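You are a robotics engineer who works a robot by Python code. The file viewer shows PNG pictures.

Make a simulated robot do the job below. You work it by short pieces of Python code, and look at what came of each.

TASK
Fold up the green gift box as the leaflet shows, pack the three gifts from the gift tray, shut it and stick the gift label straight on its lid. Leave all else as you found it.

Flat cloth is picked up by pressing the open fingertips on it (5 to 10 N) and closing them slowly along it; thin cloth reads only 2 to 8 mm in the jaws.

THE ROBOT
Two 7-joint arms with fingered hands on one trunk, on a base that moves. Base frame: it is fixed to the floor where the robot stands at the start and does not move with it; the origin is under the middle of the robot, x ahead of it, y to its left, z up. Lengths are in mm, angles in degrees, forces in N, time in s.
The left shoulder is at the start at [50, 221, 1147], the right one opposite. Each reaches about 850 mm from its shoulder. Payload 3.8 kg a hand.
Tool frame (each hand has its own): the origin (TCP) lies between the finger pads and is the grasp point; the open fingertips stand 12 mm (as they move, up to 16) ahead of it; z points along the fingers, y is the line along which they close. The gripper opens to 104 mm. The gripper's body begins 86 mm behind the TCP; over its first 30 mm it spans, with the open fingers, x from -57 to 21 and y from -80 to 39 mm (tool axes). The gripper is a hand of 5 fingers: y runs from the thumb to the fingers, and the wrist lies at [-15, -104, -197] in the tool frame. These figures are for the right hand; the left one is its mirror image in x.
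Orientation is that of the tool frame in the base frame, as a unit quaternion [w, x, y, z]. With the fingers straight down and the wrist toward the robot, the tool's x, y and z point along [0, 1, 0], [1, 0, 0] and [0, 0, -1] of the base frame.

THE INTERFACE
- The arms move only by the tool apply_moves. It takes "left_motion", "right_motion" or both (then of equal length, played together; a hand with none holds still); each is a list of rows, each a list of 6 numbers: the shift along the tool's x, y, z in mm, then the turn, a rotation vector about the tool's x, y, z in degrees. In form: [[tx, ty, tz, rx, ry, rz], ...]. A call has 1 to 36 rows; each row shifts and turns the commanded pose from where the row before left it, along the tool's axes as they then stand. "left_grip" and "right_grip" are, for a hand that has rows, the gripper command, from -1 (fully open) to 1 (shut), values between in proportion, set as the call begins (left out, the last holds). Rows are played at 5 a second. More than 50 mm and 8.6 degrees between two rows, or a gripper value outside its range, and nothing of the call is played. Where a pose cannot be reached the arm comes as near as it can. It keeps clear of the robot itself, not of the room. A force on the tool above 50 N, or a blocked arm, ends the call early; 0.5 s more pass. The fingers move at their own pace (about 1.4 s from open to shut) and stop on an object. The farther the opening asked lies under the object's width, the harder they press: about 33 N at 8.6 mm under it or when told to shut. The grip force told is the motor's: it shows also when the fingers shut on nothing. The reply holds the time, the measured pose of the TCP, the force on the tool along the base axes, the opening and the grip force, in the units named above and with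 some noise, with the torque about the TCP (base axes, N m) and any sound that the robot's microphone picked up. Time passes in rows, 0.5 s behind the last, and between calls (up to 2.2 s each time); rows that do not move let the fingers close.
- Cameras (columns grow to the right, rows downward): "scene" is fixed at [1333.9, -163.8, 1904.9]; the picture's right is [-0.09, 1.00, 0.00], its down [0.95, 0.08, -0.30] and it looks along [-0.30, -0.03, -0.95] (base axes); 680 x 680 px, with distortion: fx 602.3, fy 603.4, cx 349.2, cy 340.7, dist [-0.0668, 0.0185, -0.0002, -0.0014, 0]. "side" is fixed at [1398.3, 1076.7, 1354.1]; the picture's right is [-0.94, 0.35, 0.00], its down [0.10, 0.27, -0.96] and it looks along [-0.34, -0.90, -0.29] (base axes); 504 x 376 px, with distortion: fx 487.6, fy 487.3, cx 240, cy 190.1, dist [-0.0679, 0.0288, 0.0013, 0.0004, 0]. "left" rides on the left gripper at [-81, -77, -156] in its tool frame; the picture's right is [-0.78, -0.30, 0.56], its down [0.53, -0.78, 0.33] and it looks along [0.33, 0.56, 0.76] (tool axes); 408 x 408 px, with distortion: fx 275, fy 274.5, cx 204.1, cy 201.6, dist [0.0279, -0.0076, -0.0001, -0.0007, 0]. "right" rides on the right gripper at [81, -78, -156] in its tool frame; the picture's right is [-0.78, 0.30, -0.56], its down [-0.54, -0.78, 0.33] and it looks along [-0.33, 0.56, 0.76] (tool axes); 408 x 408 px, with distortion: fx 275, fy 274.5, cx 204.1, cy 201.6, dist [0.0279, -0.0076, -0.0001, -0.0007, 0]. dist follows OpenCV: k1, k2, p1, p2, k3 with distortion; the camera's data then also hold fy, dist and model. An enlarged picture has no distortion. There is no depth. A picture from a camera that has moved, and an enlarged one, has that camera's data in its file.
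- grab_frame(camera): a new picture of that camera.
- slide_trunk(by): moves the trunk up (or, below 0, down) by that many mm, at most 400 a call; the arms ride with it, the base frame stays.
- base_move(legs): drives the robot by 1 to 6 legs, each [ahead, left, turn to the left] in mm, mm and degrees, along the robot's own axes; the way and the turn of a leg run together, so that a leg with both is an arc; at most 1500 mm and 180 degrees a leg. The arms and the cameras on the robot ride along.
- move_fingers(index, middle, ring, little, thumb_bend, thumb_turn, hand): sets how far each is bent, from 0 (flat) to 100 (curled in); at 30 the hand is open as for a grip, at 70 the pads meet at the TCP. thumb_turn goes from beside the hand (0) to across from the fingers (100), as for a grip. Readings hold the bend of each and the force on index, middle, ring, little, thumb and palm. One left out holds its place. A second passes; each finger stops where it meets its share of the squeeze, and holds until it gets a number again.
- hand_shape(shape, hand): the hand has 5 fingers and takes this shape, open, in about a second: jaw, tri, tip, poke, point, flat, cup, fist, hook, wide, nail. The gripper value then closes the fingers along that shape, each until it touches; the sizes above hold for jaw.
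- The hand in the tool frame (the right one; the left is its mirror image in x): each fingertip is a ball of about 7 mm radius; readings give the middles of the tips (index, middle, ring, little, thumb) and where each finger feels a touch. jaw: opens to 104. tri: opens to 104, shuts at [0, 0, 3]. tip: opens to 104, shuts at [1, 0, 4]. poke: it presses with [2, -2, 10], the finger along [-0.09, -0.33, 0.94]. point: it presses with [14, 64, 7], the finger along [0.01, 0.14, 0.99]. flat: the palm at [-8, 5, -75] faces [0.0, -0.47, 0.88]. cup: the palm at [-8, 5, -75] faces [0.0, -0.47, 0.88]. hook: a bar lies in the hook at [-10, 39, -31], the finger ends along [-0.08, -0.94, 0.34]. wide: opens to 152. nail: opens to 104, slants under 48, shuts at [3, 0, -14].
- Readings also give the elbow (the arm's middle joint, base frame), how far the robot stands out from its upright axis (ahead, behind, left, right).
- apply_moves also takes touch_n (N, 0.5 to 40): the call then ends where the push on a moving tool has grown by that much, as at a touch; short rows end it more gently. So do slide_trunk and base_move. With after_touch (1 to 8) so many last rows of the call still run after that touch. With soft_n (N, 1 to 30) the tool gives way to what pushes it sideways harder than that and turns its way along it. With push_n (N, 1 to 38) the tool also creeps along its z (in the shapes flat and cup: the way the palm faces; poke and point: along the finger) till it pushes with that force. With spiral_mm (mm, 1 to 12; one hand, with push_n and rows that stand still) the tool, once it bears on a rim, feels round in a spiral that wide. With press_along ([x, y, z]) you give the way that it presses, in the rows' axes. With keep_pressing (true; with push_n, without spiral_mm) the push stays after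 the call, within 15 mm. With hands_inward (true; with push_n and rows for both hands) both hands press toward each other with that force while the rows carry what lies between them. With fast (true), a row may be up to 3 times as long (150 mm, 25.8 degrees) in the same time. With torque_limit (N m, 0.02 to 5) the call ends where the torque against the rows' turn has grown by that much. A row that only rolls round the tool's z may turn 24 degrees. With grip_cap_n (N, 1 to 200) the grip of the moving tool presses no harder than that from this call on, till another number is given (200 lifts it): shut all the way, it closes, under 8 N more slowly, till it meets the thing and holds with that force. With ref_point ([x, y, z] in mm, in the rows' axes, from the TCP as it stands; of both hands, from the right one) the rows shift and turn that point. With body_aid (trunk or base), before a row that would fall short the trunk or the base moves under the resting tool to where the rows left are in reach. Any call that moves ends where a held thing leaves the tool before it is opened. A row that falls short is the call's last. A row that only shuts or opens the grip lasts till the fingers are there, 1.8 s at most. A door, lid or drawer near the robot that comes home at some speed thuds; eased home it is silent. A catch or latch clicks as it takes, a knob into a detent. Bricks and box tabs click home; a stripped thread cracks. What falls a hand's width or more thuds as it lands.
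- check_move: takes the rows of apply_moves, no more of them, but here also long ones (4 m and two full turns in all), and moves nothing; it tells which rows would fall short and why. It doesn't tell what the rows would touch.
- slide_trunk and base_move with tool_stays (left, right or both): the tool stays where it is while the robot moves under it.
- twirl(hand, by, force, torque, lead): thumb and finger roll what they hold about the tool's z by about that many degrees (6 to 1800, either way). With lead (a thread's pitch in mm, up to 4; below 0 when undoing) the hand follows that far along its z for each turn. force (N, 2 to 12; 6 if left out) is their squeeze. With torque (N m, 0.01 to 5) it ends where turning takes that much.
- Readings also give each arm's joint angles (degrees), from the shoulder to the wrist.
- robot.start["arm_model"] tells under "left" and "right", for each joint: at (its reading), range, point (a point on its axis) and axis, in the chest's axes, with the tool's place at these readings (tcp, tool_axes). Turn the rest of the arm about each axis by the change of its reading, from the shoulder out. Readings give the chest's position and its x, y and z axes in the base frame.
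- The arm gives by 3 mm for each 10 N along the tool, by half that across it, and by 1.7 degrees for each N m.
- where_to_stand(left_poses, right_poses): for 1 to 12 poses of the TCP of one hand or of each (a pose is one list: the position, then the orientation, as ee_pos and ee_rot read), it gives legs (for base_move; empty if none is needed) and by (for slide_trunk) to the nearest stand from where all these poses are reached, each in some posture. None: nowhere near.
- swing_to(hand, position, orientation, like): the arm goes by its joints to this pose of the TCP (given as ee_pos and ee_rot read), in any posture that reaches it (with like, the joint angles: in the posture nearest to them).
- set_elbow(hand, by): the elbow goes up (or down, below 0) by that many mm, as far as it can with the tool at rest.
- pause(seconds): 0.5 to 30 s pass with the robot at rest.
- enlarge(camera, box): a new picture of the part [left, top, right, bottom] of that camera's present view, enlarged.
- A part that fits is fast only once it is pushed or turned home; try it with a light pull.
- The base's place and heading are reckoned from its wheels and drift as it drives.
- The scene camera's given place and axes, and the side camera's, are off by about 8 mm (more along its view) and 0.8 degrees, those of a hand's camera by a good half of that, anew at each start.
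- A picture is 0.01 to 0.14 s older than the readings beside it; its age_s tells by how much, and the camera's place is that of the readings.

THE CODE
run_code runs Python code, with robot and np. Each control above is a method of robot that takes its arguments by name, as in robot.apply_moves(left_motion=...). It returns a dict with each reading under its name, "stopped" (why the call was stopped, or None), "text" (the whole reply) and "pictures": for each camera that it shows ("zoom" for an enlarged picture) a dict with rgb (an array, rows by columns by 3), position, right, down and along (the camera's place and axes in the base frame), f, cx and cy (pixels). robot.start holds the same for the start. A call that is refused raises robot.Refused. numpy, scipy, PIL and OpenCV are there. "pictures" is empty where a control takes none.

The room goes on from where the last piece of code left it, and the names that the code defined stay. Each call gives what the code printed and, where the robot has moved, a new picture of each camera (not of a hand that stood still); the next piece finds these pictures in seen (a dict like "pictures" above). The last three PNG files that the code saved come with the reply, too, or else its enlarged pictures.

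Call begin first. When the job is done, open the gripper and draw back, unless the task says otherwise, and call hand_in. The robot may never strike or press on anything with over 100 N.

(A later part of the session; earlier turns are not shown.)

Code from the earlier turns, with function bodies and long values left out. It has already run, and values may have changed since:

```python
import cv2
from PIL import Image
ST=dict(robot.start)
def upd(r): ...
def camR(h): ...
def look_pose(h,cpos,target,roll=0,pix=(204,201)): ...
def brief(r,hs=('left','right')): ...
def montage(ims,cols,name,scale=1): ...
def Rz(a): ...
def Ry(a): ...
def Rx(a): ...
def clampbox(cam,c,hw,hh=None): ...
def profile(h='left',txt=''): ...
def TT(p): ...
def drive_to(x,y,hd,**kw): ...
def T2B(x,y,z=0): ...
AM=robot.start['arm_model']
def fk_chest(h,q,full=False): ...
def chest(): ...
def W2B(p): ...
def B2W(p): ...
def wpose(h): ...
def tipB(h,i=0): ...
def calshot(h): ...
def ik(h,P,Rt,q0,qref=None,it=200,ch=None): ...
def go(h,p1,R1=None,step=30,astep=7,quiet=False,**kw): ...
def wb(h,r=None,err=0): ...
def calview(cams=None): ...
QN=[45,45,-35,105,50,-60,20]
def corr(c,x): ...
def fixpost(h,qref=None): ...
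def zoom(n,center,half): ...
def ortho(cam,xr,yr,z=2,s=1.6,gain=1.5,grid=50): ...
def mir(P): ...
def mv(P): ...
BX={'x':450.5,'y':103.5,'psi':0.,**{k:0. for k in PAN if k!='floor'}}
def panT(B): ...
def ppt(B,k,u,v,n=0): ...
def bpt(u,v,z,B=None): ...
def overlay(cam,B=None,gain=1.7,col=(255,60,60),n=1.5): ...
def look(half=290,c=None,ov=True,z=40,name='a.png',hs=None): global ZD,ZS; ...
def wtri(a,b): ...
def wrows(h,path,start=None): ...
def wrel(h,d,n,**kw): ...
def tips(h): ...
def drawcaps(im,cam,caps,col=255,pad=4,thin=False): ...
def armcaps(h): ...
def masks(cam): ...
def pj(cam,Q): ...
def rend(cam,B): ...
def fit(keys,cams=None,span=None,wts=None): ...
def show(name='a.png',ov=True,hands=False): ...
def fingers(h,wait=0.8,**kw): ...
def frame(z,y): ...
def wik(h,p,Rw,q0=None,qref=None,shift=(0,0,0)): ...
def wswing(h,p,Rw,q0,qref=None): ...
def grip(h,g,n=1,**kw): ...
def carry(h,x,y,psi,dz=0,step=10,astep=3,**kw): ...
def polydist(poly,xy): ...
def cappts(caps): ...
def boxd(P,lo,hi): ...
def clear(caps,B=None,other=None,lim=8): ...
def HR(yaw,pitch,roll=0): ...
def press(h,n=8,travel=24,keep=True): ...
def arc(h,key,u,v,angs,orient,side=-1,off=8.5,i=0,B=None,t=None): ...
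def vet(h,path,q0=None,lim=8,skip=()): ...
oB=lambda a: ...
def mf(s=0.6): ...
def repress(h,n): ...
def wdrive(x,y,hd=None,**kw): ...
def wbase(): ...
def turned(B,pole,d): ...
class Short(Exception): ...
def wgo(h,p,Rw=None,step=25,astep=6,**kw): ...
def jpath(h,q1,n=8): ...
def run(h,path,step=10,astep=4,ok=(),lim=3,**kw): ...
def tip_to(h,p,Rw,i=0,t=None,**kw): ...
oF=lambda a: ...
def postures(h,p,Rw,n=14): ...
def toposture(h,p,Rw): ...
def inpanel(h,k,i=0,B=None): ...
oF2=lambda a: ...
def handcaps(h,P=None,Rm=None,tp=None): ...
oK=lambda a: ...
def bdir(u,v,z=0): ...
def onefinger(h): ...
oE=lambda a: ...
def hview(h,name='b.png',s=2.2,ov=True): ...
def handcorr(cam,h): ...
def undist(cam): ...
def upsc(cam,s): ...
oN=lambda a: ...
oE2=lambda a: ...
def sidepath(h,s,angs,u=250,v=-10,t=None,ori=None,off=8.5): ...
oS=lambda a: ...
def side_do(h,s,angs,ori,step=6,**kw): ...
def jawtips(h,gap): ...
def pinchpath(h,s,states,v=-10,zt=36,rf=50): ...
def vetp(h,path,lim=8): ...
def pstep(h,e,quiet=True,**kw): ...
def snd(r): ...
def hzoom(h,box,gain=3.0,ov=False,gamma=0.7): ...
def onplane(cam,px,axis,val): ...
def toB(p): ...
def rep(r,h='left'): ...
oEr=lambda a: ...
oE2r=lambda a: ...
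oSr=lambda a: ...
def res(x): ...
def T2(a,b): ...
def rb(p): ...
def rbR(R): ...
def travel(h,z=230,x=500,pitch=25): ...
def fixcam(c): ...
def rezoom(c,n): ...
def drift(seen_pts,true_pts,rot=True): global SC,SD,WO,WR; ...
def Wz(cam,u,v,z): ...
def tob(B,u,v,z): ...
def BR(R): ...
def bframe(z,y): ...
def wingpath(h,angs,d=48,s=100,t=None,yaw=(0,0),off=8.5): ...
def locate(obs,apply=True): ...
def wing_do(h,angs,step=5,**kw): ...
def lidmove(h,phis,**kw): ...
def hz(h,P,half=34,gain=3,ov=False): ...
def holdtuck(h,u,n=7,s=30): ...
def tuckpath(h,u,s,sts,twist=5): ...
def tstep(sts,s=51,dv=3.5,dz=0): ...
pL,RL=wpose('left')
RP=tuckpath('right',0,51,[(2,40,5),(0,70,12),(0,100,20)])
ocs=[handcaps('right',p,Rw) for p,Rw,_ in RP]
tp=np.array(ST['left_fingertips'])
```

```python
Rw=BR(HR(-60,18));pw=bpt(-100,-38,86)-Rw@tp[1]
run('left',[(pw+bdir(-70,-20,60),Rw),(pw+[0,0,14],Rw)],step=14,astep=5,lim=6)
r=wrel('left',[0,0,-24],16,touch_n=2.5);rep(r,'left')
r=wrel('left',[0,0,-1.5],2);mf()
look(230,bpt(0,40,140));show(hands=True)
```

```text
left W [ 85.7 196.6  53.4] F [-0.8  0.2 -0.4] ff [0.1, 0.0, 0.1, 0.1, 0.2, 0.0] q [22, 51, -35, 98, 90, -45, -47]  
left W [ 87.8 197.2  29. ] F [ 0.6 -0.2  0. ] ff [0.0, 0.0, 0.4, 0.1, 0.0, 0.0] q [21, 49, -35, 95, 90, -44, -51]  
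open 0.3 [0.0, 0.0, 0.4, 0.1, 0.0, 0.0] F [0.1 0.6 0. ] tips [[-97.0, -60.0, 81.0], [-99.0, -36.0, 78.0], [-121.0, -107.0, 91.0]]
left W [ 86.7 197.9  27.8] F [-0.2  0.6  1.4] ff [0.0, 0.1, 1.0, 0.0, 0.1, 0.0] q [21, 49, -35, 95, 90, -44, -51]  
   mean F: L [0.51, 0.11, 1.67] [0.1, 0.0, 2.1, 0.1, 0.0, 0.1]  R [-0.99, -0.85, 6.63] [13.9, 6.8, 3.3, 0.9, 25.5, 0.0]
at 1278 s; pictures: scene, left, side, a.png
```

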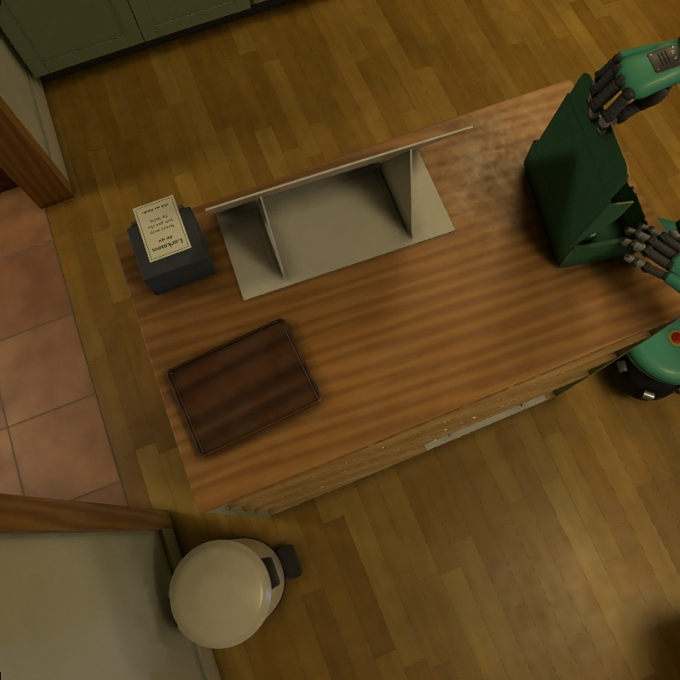

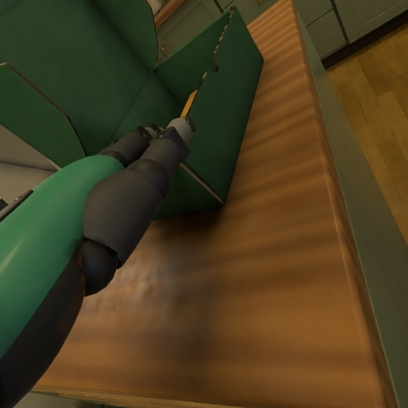

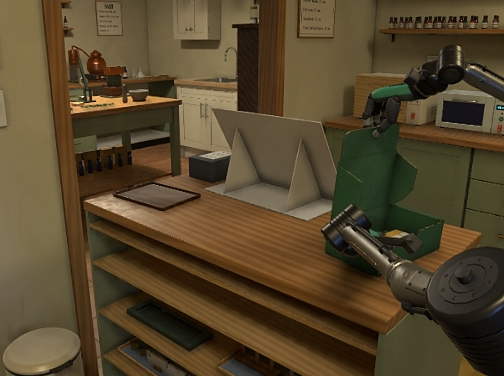

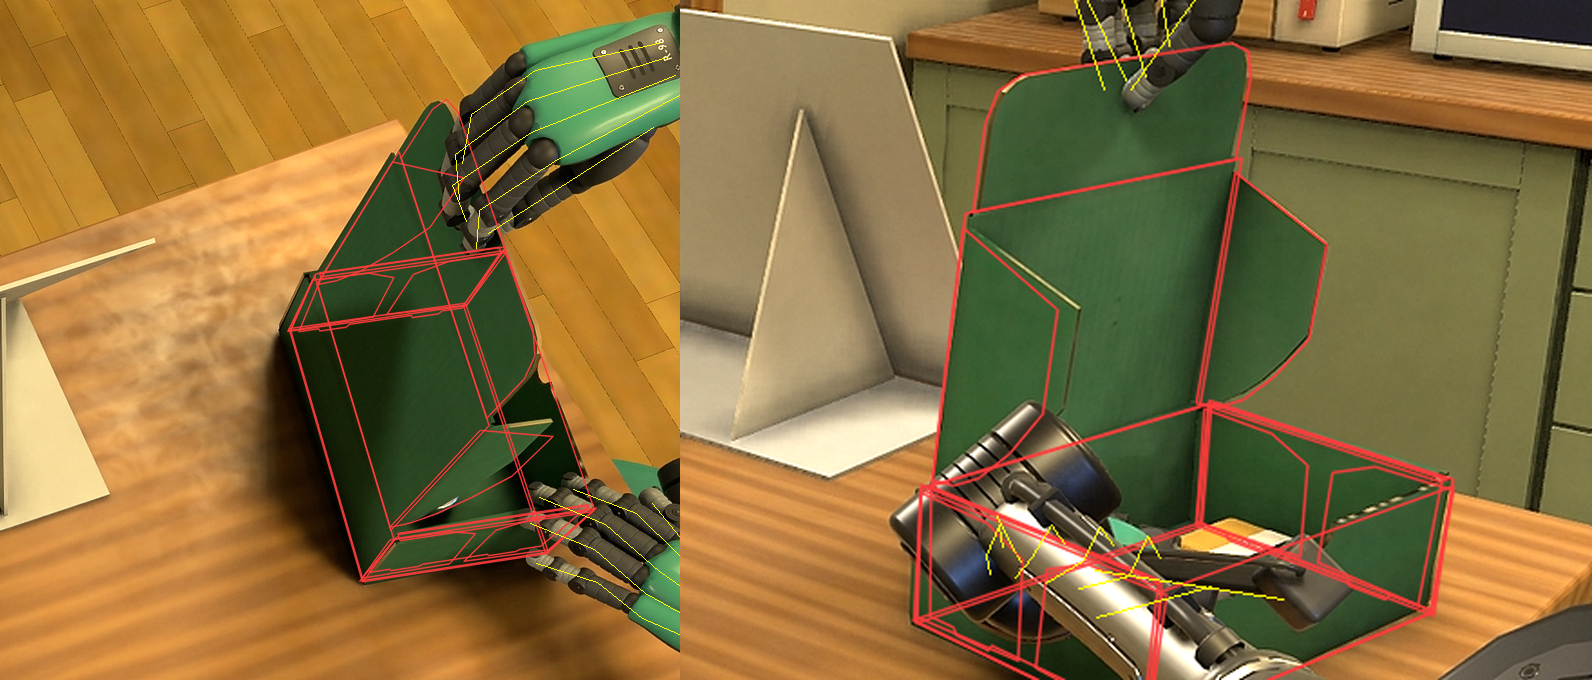

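```python
r=wrel('left',[0,0,-3],3);mf()
look(230,bpt(0,40,140));fit(['x','y','psi','lid','tuck'],span=(4,2,1,0.5));show(hands=True)
hview('left','b.png')
print(clear(handcaps('left'),BX,handcaps('right'),25))
print([inpanel('right','tuck',i) for i in (0,1,2,4)], np.round([toB(t) for t in tips('left')]))
```

```text
left W [ 87.4 198.3  27. ] F [1.1 1.2 3.2] ff [0.0, 1.3, 2.0, 0.0, 0.0, 0.1] q [21, 49, -35, 95, 91, -43, -52]  
   mean F: L [-0.31, 1.33, 3.28] [0.0, 1.4, 2.4, 0.1, 0.0, 0.0]  R [-0.88, -0.44, 5.87] [14.7, 6.8, 3.2, 0.3, 25.1, 0.1]
{'x': 140.7, 'y': 3.4, 'psi': -101.8, 'lid': 7.0, 'tuck': 1.5}
{('f0d', 'front'): 7, ('f1d', 'efl'): 4, ('f2d', 'efl'): 6, ('f0d', 'efl'): 5, ('f1d', 'sl'): -1, ('f2d', 'sl'): -2, ('f0d', 'sl'): 2, ('f1d', 'tl'): -4, ('f2d', 'tl'): -2, ('f0d', 'tl'): -2, ('f1d', 'il'): -4, ('f2d', 'il'): 4, ('f0d', 'il'): -2}
[array([ -9.9, 343.7,  -4.9]), array([  8.3, 344.6,  -4.8]), array([ 27.3, 345.2,  -4.6]), array([ -1.6, 343.7,   7.1])] [[-101.  -62.   80.]
 [-101.  -36.   78.]
 [-121.  -21.   80.]
 [-153.  -15.   86.]
 [-126. -109.   89.]]
at 1280 s; pictures: scene, side, a.png, b.png
```

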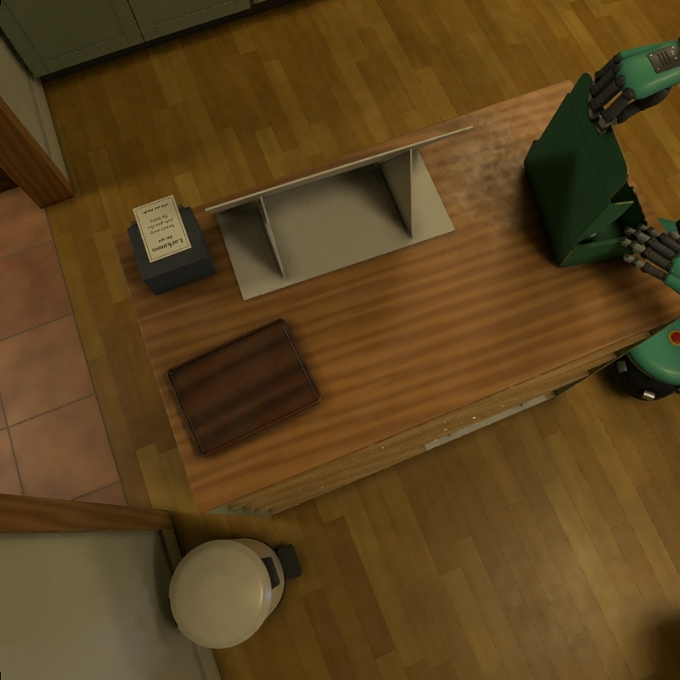

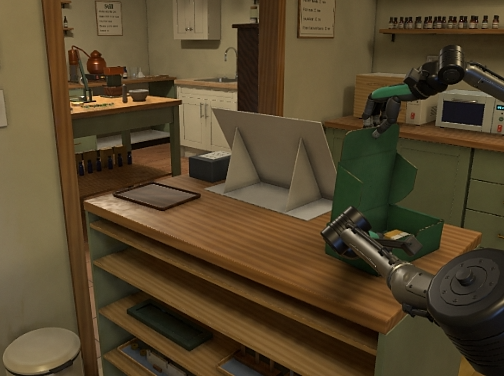

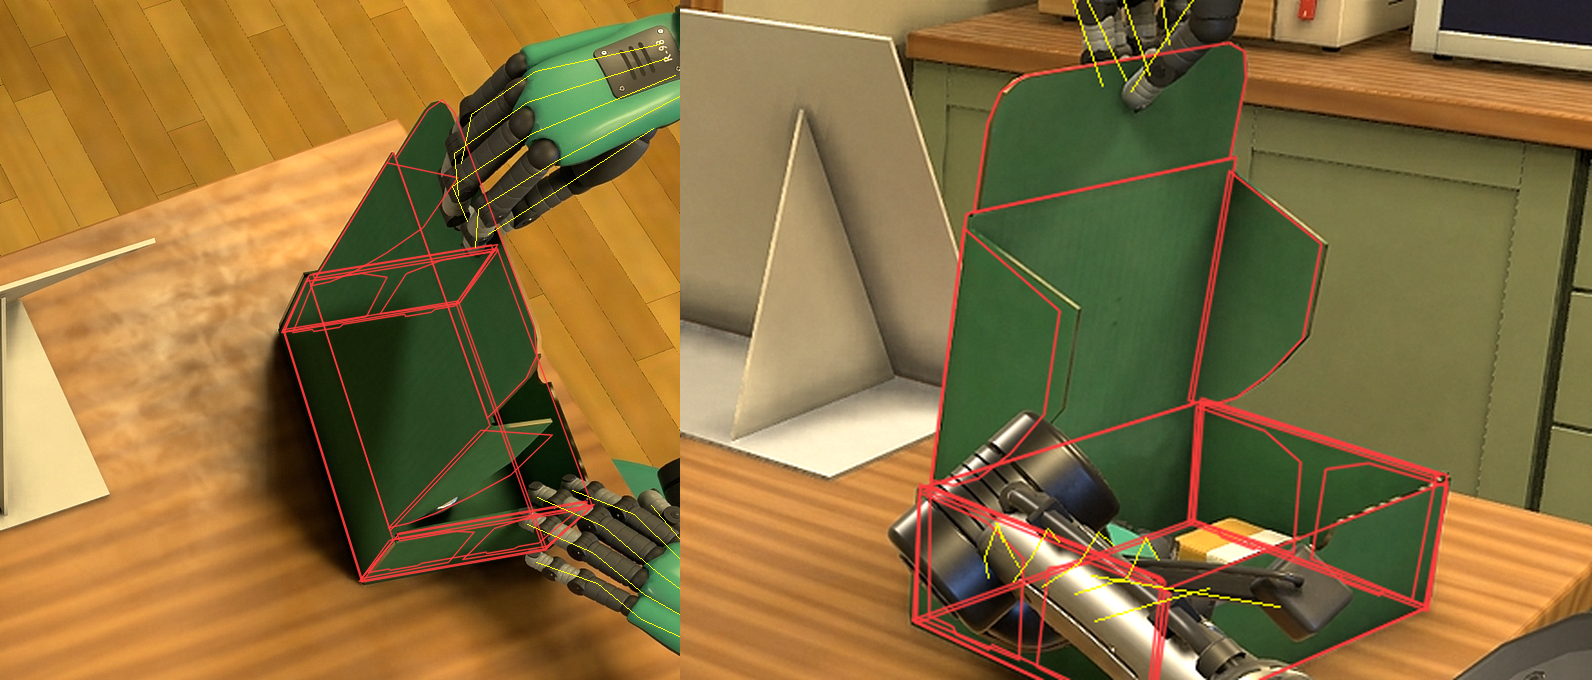

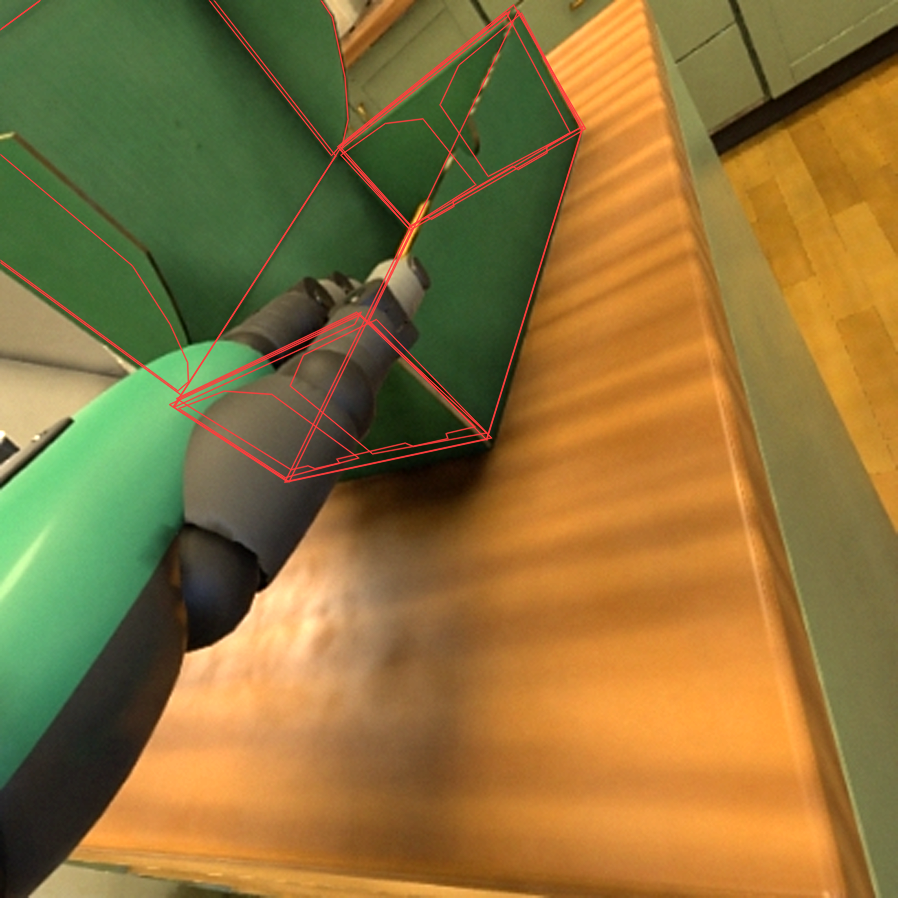

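```python
fit(['x','y','psi','lid','tuck','back'],span=(2,1,0.5))
a=zoom('scene',bpt(112,70,70),45);b=zoom('scene',bpt(-112,70,70),45);c=zoom('side',bpt(112,70,60),70);d=zoom('side',bpt(112,-70,60),70)
g=lambda cam:cv2.resize(np.clip(255*(cam['rgb']/255.*2.2)**0.7,0,255).astype(np.uint8),(520,520))
Image.fromarray(np.vstack([np.hstack([g(a),g(b)]),np.hstack([g(c),g(d)])])).save('a.png')
im,cam=hz('right',bpt(110,70,70),half=50);im2,cam=hz('left',bpt(110,70,60),half=50)
Image.fromarray(np.hstack([cv2.resize(im,(600,600)),cv2.resize(im2,(600,600))])).save('b.png')
```

```text
{'x': 140.7, 'y': 3.4, 'psi': -101.8, 'lid': 7.0, 'tuck': 1.5, 'back': 88.0}
at 1280 s; pictures: a.png, b.png
```

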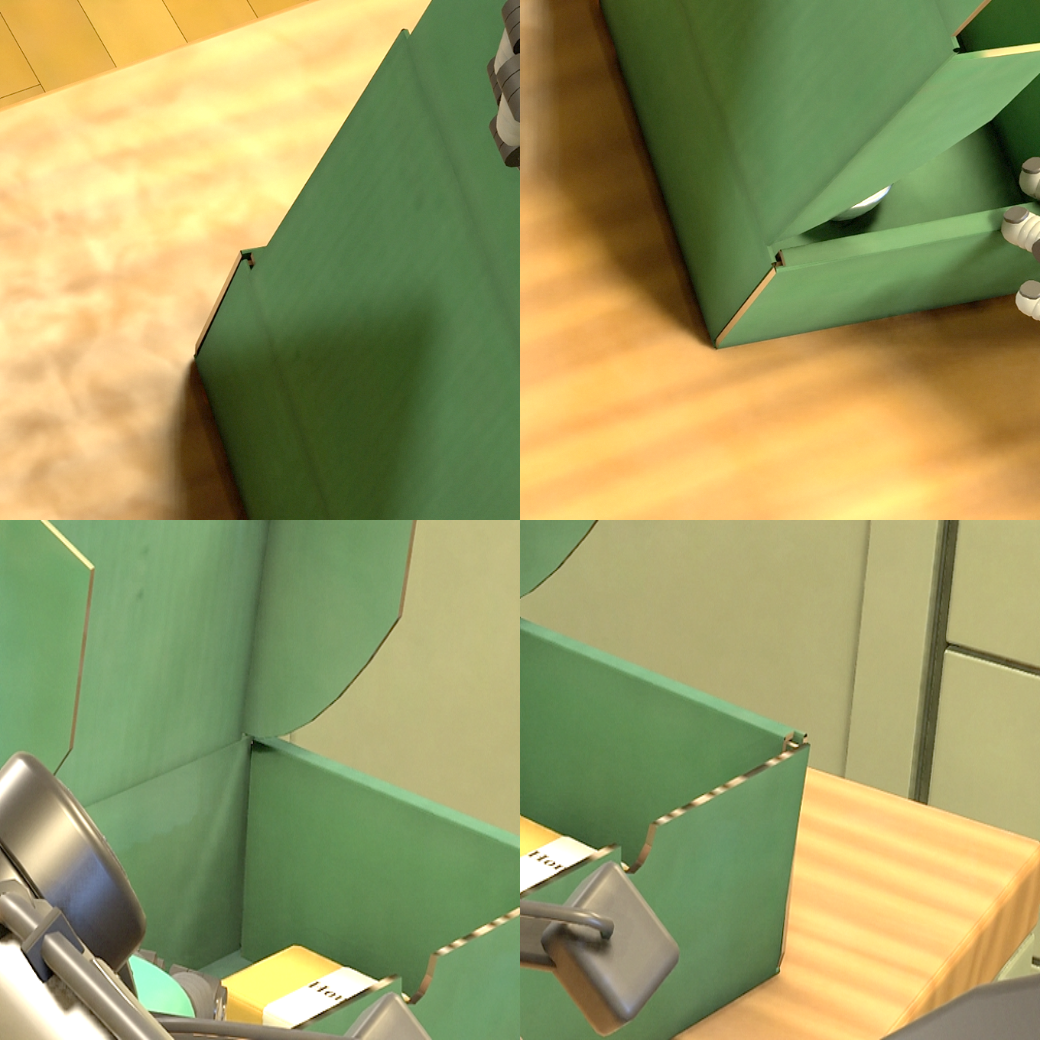

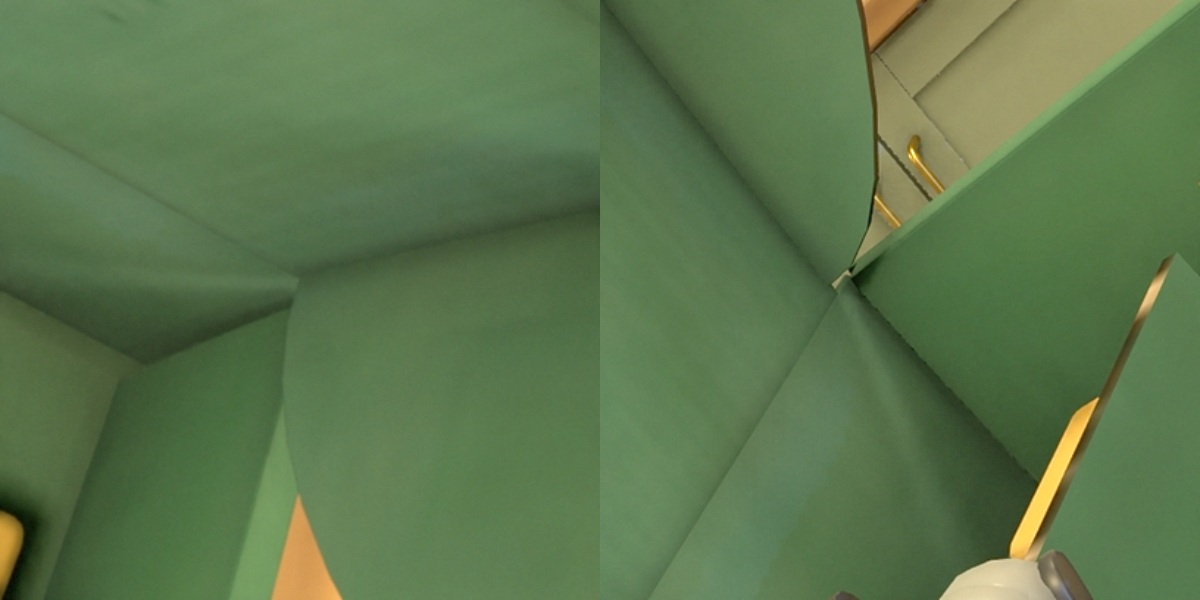

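```python
def tstep(sts,s=51,dv=0,dz=0):
    for st in sts:
        p,Rw,Bb=tuckpath('right',0,s,[st])[0]
        r=run('right',[(p+bdir(0,dv,dz),Rw)],step=3,astep=2.5,ok='*',quiet=True)
        BX.update(Bb);t=tips('right');m=toB((t[0]+t[1])/4+t[4]/2);D=np.hypot(m[1]-76.5,m[2]-75)
        print(st,'theta~%.0f'%np.degrees(np.arccos(np.clip((D*D-145**2-s*s)/(2*145*s),-1,1))),'L',np.round(r['left_ft_force'],1),end=' ');rep(r,'right')
        if np.linalg.norm(r['right_ft_force'])>22: break
tstep([(5,20,0),(4,30,0),(3,38,2),(2,46,5),(2,54,8)])
look(230,bpt(0,40,140));fit(['lid','tuck'],span=(4,2,1,0.5));show(hands=True)
print([inpanel('right','tuck',i) for i in (0,1,2,4)])
```

```text
(5, 20, 0) theta~22 L [1.4 1.2 3.7] open 6.5 [14.4, 6.8, 3.7, 0.7, 25.6, 0.0] F [-1.5 -0.7  5.2] tips [[-8.0, 55.0, 267.0], [10.0, 55.0, 268.0], [0.0, 44.0, 265.0]]
(4, 30, 0) theta~9 L [ 0.1 -0.3  3.7] open 6.5 [14.4, 7.0, 4.5, 2.0, 28.0, 0.0] F [ 1.8 -1.3  5.2] tips [[-9.0, 51.0, 270.0], [9.0, 51.0, 271.0], [-1.0, 40.0, 266.0]]
(3, 38, 2) theta~22 L [0.8 0.  2.7] open 6.8 [14.4, 8.2, 4.9, 0.8, 27.6, 0.1] F [-0.1 -1.9 10.9] tips [[-4.0, 50.0, 268.0], [9.0, 50.0, 269.0], [-0.0, 39.0, 263.0]]
(2, 46, 5) theta~29 L [ 0.1 -0.6  5.3] open 7.1 [14.4, 8.2, 5.0, 2.3, 27.3, 0.0] F [-0.4 -3.5 16.6] tips [[-4.0, 45.0, 265.0], [10.0, 44.0, 266.0], [-1.0, 34.0, 260.0]]
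(2, 54, 8) theta~51 L [0.7 0.7 4.2] open 5.9 [14.3, 8.3, 4.7, 0.0, 19.8, 0.0] F [-0.3 -2.6 12.2] tips [[-4.0, 43.0, 255.0], [11.0, 43.0, 256.0], [-1.0, 33.0, 249.0]]
{'lid': 3.0, 'tuck': 49.0}
[array([ -3.6, 339.7,  -7.2]), array([ 10.7, 340.1,  -7.5]), array([ 25.9, 342.1,  -8.5]), array([ -1.1, 343.8,   4.3])]
at 1286 s; pictures: scene, right, left, side, a.png
```

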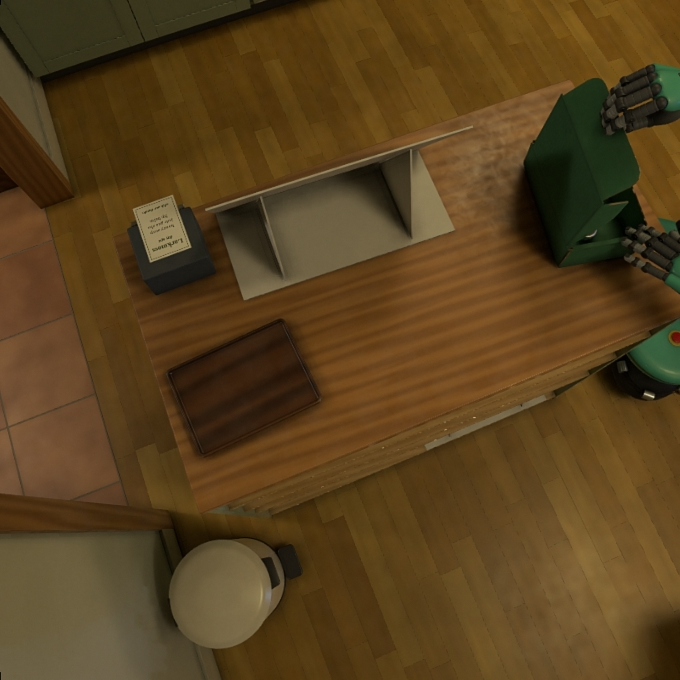

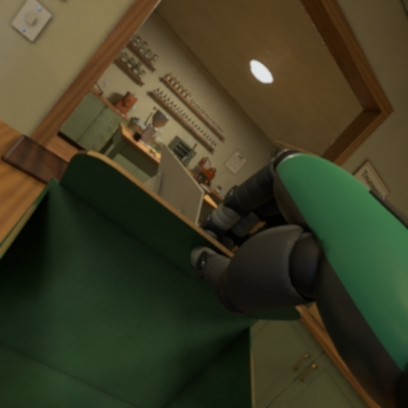

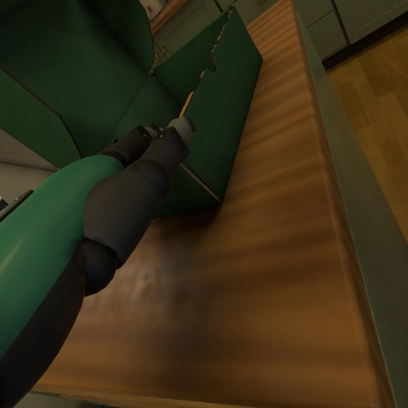

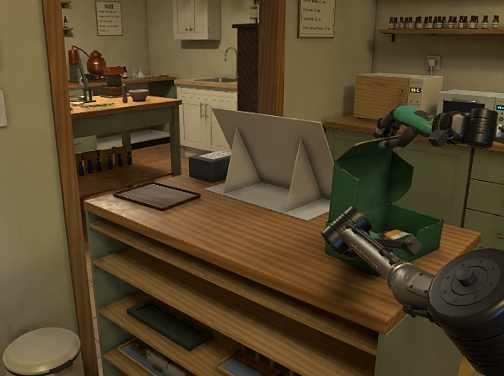

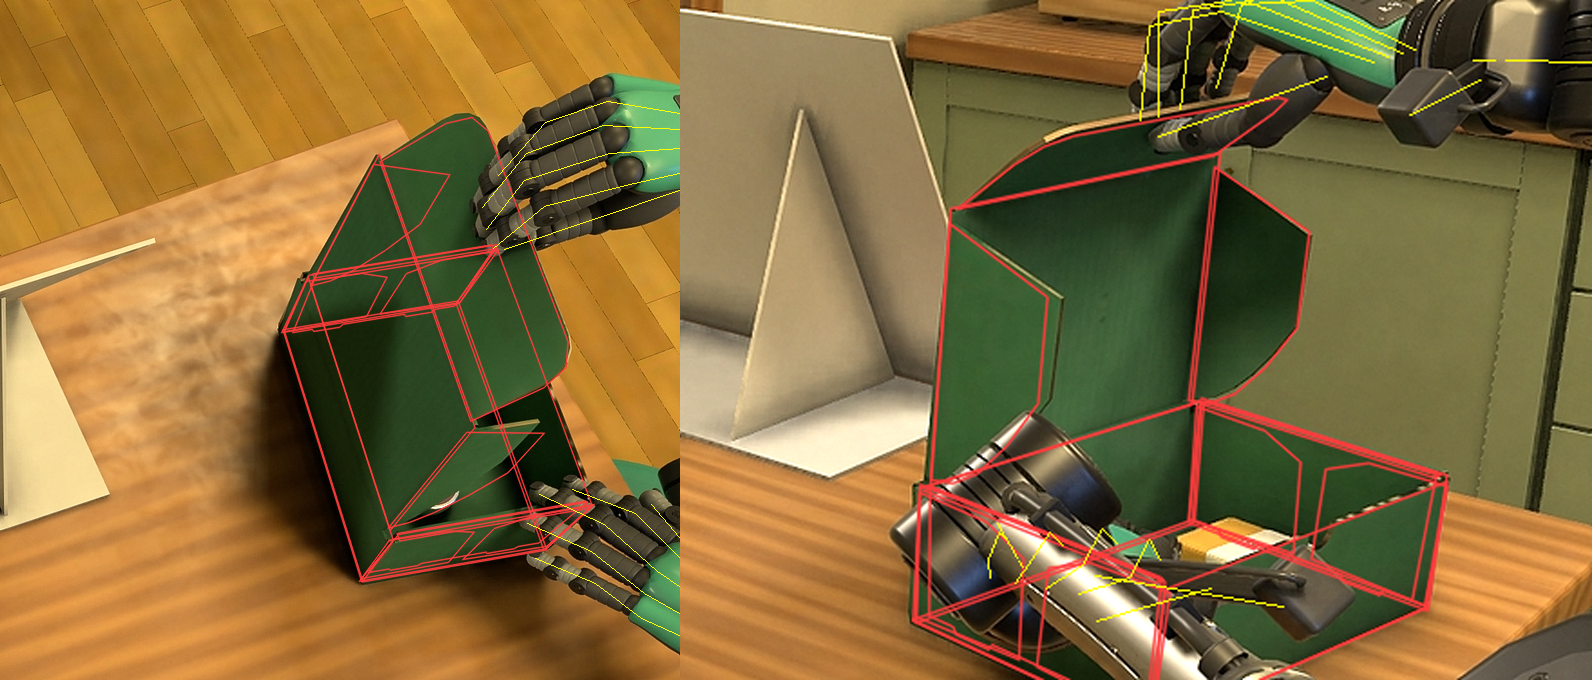

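```python
tstep([(3,58,9),(3,66,11),(3,74,13),(3,82,15),(3,88,17)],s=49.5)
print(ST['right_joint angles'],clear(handcaps('right'),BX,handcaps('left'),25))
look(230,bpt(0,40,140));fit(['lid','tuck'],span=(4,2,1,0.5));show(hands=True)
print([inpanel('right','tuck',i) for i in (0,1,2,4)])
```

```text
(3, 58, 9) theta~58 L [1.3 0.7 3.7] open 5.9 [13.6, 8.2, 4.4, 0.1, 18.9, 0.1] F [-2.1 -1.7 10.9] tips [[-2.0, 39.0, 250.0], [13.0, 39.0, 251.0], [1.0, 28.0, 242.0]]
(3, 66, 11) theta~64 L [0.2 0.  4.5] open 5.9 [13.4, 7.6, 4.3, 0.1, 18.9, 0.0] F [-1.  -2.7  8.2] tips [[-2.0, 36.0, 246.0], [12.0, 36.0, 246.0], [1.0, 26.0, 237.0]]
(3, 74, 13) theta~72 L [ 0.4 -0.5  2.8] open 5.9 [14.0, 7.7, 3.8, 0.0, 18.8, 0.1] F [-1.  -2.   8.4] tips [[-3.0, 32.0, 240.0], [11.0, 32.0, 240.0], [0.0, 23.0, 230.0]]
(3, 82, 15) theta~76 L [ 0.2 -0.6  3.7] open 5.9 [14.3, 7.9, 4.0, 0.1, 19.6, 0.1] F [-1.9 -3.3  7.1] tips [[-2.0, 28.0, 236.0], [12.0, 29.0, 236.0], [1.0, 21.0, 225.0]]
(3, 88, 17) theta~84 L [ 0.4 -0.5  4. ] open 5.9 [14.3, 8.3, 3.9, 0.1, 20.2, 0.1] F [-1.4 -1.5  7. ] tips [[-2.0, 29.0, 230.0], [12.0, 30.0, 231.0], [1.0, 23.0, 219.0]]
[41.5, 23.8, -68.5, 93.5, -66.8, -59.6, 97.2] {('f3d', 'tuck'): 7, ('f1d', 'tuck'): 1, ('f0d', 'tuck'): 1, ('f2d', 'tuck'): 2, ('thp', 'tuck'): 23, ('thd', 'tuck'): -9}
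{'lid': 2.5, 'tuck': 77.5}
[array([ -2. , 340.5,  -0.6]), array([ 11.8, 339.8,  -1.2]), array([ 27.5, 343.1,  -1.7]), array([  1. , 344.7,  12. ])]
at 1291 s; pictures: scene, right, side, a.png
```

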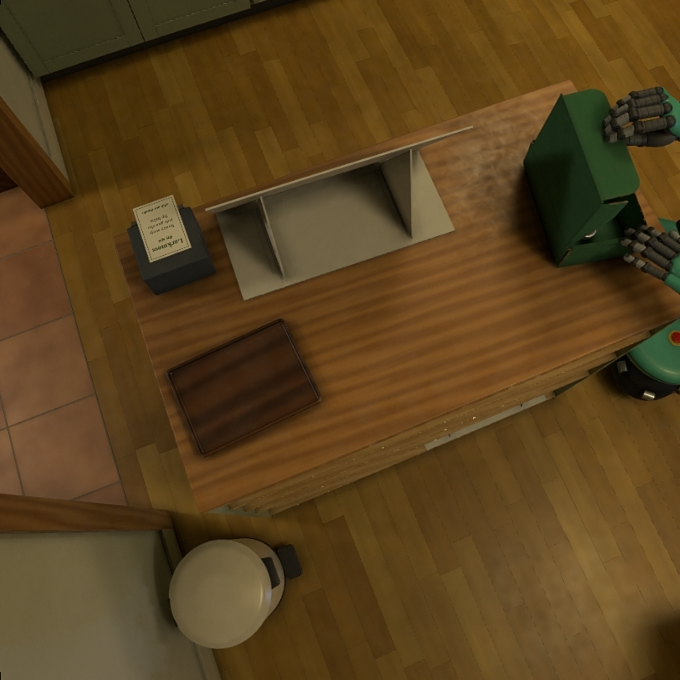

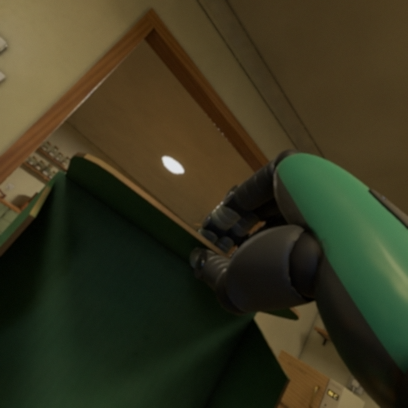

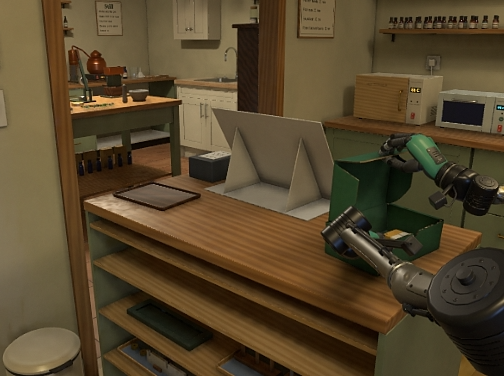

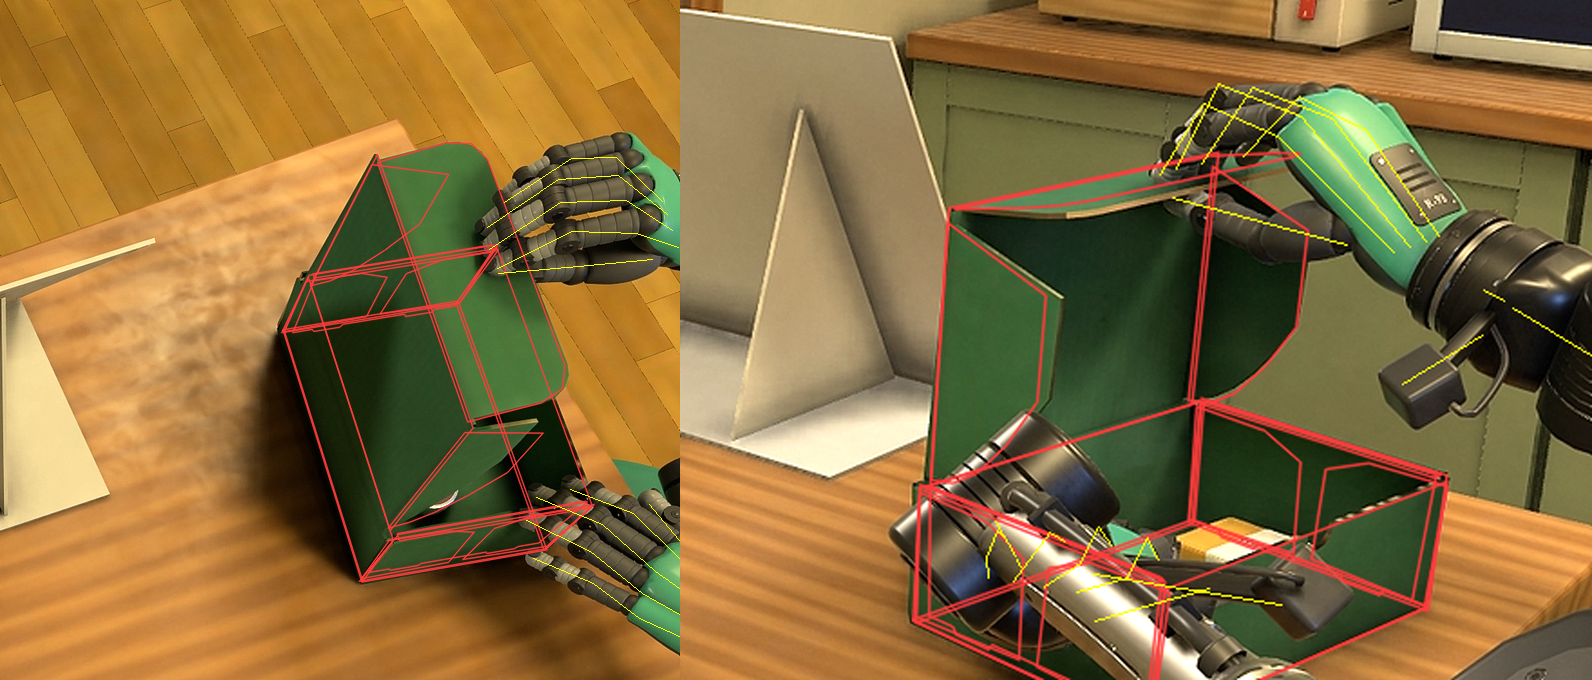

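```python
tstep([(3,95,18),(3,101,20)],s=50)
upd(robot.pause(seconds=1.0));mf()
tstep([(3,88,12),(3,78,8),(3,68,4),(3,60,0)],s=50)
mf()
look(230,bpt(0,40,140));show(hands=True)
```

```text
(3, 95, 18) theta~92 L [ 0.4 -0.2  5.7] open 5.3 [18.7, 6.7, 3.2, 0.0, 21.6, 0.1] F [ 3.4 -0.5  7.6] tips [[-8.0, 26.0, 223.0], [12.0, 26.0, 224.0], [-1.0, 21.0, 212.0]]
(3, 101, 20) theta~97 L [0. 0. 5.] open 5.3 [20.0, 6.7, 3.0, 0.0, 22.3, 0.0] F [ 4.4 -1.7  7.7] tips [[-8.0, 27.0, 218.0], [12.0, 26.0, 219.0], [-1.0, 22.0, 207.0]]
   mean F: L [-0.02, 1.17, 3.43] [0.0, 1.1, 3.4, 0.0, 0.0, 0.0]  R [-2.43, -3.27, 6.42] [24.5, 5.1, 1.9, 0.0, 24.8, 0.0]
(3, 88, 12) theta~89 L [ 1.  -0.4  3.6] open 4.3 [15.0, 6.8, 2.6, 0.0, 20.5, 0.0] F [ 5.1 -0.1  3.5] tips [[-9.0, 29.0, 226.0], [7.0, 29.0, 227.0], [-3.0, 22.0, 214.0]]
(3, 78, 8) theta~74 L [2.  0.3 2.9] open 5.0 [11.0, 7.4, 3.7, 0.1, 21.0, 0.1] F [0.4 1.  1.8] tips [[-8.0, 30.0, 237.0], [9.0, 32.0, 239.0], [-2.0, 23.0, 228.0]]
(3, 68, 4) theta~62 L [-1.   0.2  6.6] open 5.4 [16.7, 8.4, 3.1, 1.0, 23.2, 0.1] F [-2.5 -0.2  1.1] tips [[-2.0, 31.0, 247.0], [9.0, 32.0, 247.0], [-2.0, 23.0, 237.0]]
(3, 60, 0) theta~56 L [ 1.3 -0.3  3.1] open 5.4 [10.2, 6.8, 4.2, 0.1, 21.7, 0.1] F [-0.4 -0.1  0.3] tips [[-2.0, 37.0, 251.0], [12.0, 37.0, 251.0], [1.0, 27.0, 244.0]]
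   mean F: L [-0.34, 0.79, 3.63] [0.3, 1.3, 3.1, 0.0, 0.0, 0.1]  R [0.28, -1.77, -0.09] [12.0, 5.9, 4.1, 0.0, 22.7, 0.0]
at 1302 s; pictures: scene, right, side, a.png
```

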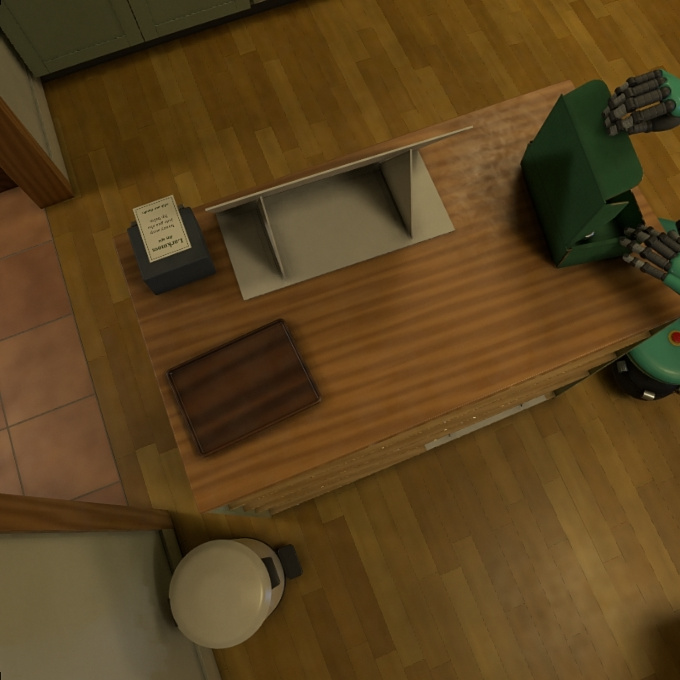

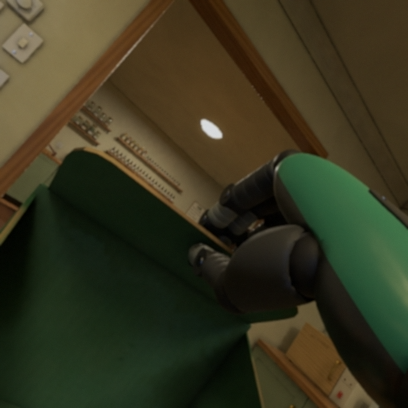

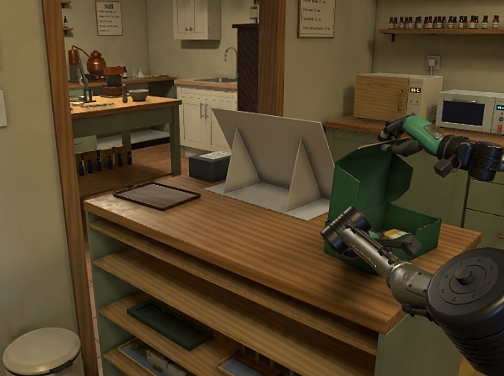

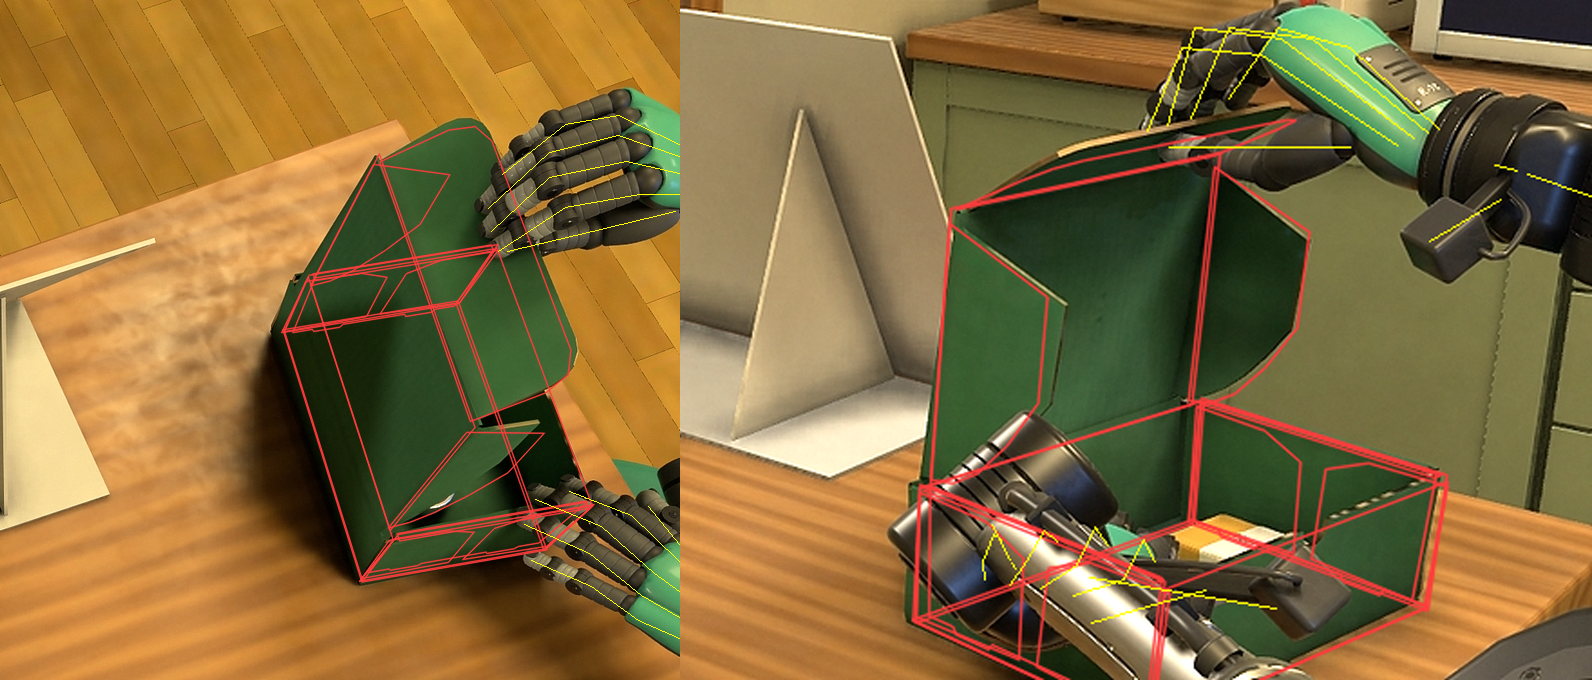

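```python
grip('right',1-50/52,2)
p,Rm=wpose('right');run('right',[(p-55*Rm[:,2],Rm),(bpt(60,-130,290),BR(HR(0,10)))],step=14,astep=5,ok='*')
look(230,bpt(0,40,140));fit(['x','y','psi','lid','tuck'],span=(4,2,1,0.5));show(hands=True)
hview('right','b.png');mf()
```

```text
right W [169.7  -4.  245.8] F [0.7 0.6 0.3] ff [0.1, 0.0, 0.1, 0.0, 0.0, 0.1] q [45, 26, -64, 101, -43, -57, 80]  
   open 49.4 force 0.0
right W [ -0.1 -27.3 290. ] F [-0.1 -0.3 -0.8] ff [0.0, 0.0, 0.0, 0.1, 0.0, 0.0] q [46, 34, -46, 138, 10, -98, 55]  
{'x': 145.2, 'y': 0.9, 'psi': -100.2, 'lid': 5.0, 'tuck': 60.0}
   mean F: L [-0.03, 0.13, 4.5] [0.1, 2.7, 1.8, 0.0, 0.0, 0.0]  R [0.0, -0.34, 0.18] [0.1, 0.0, 0.0, 0.0, 0.0, 0.0]
at 1308 s; pictures: scene, right, side, a.png, b.png
```

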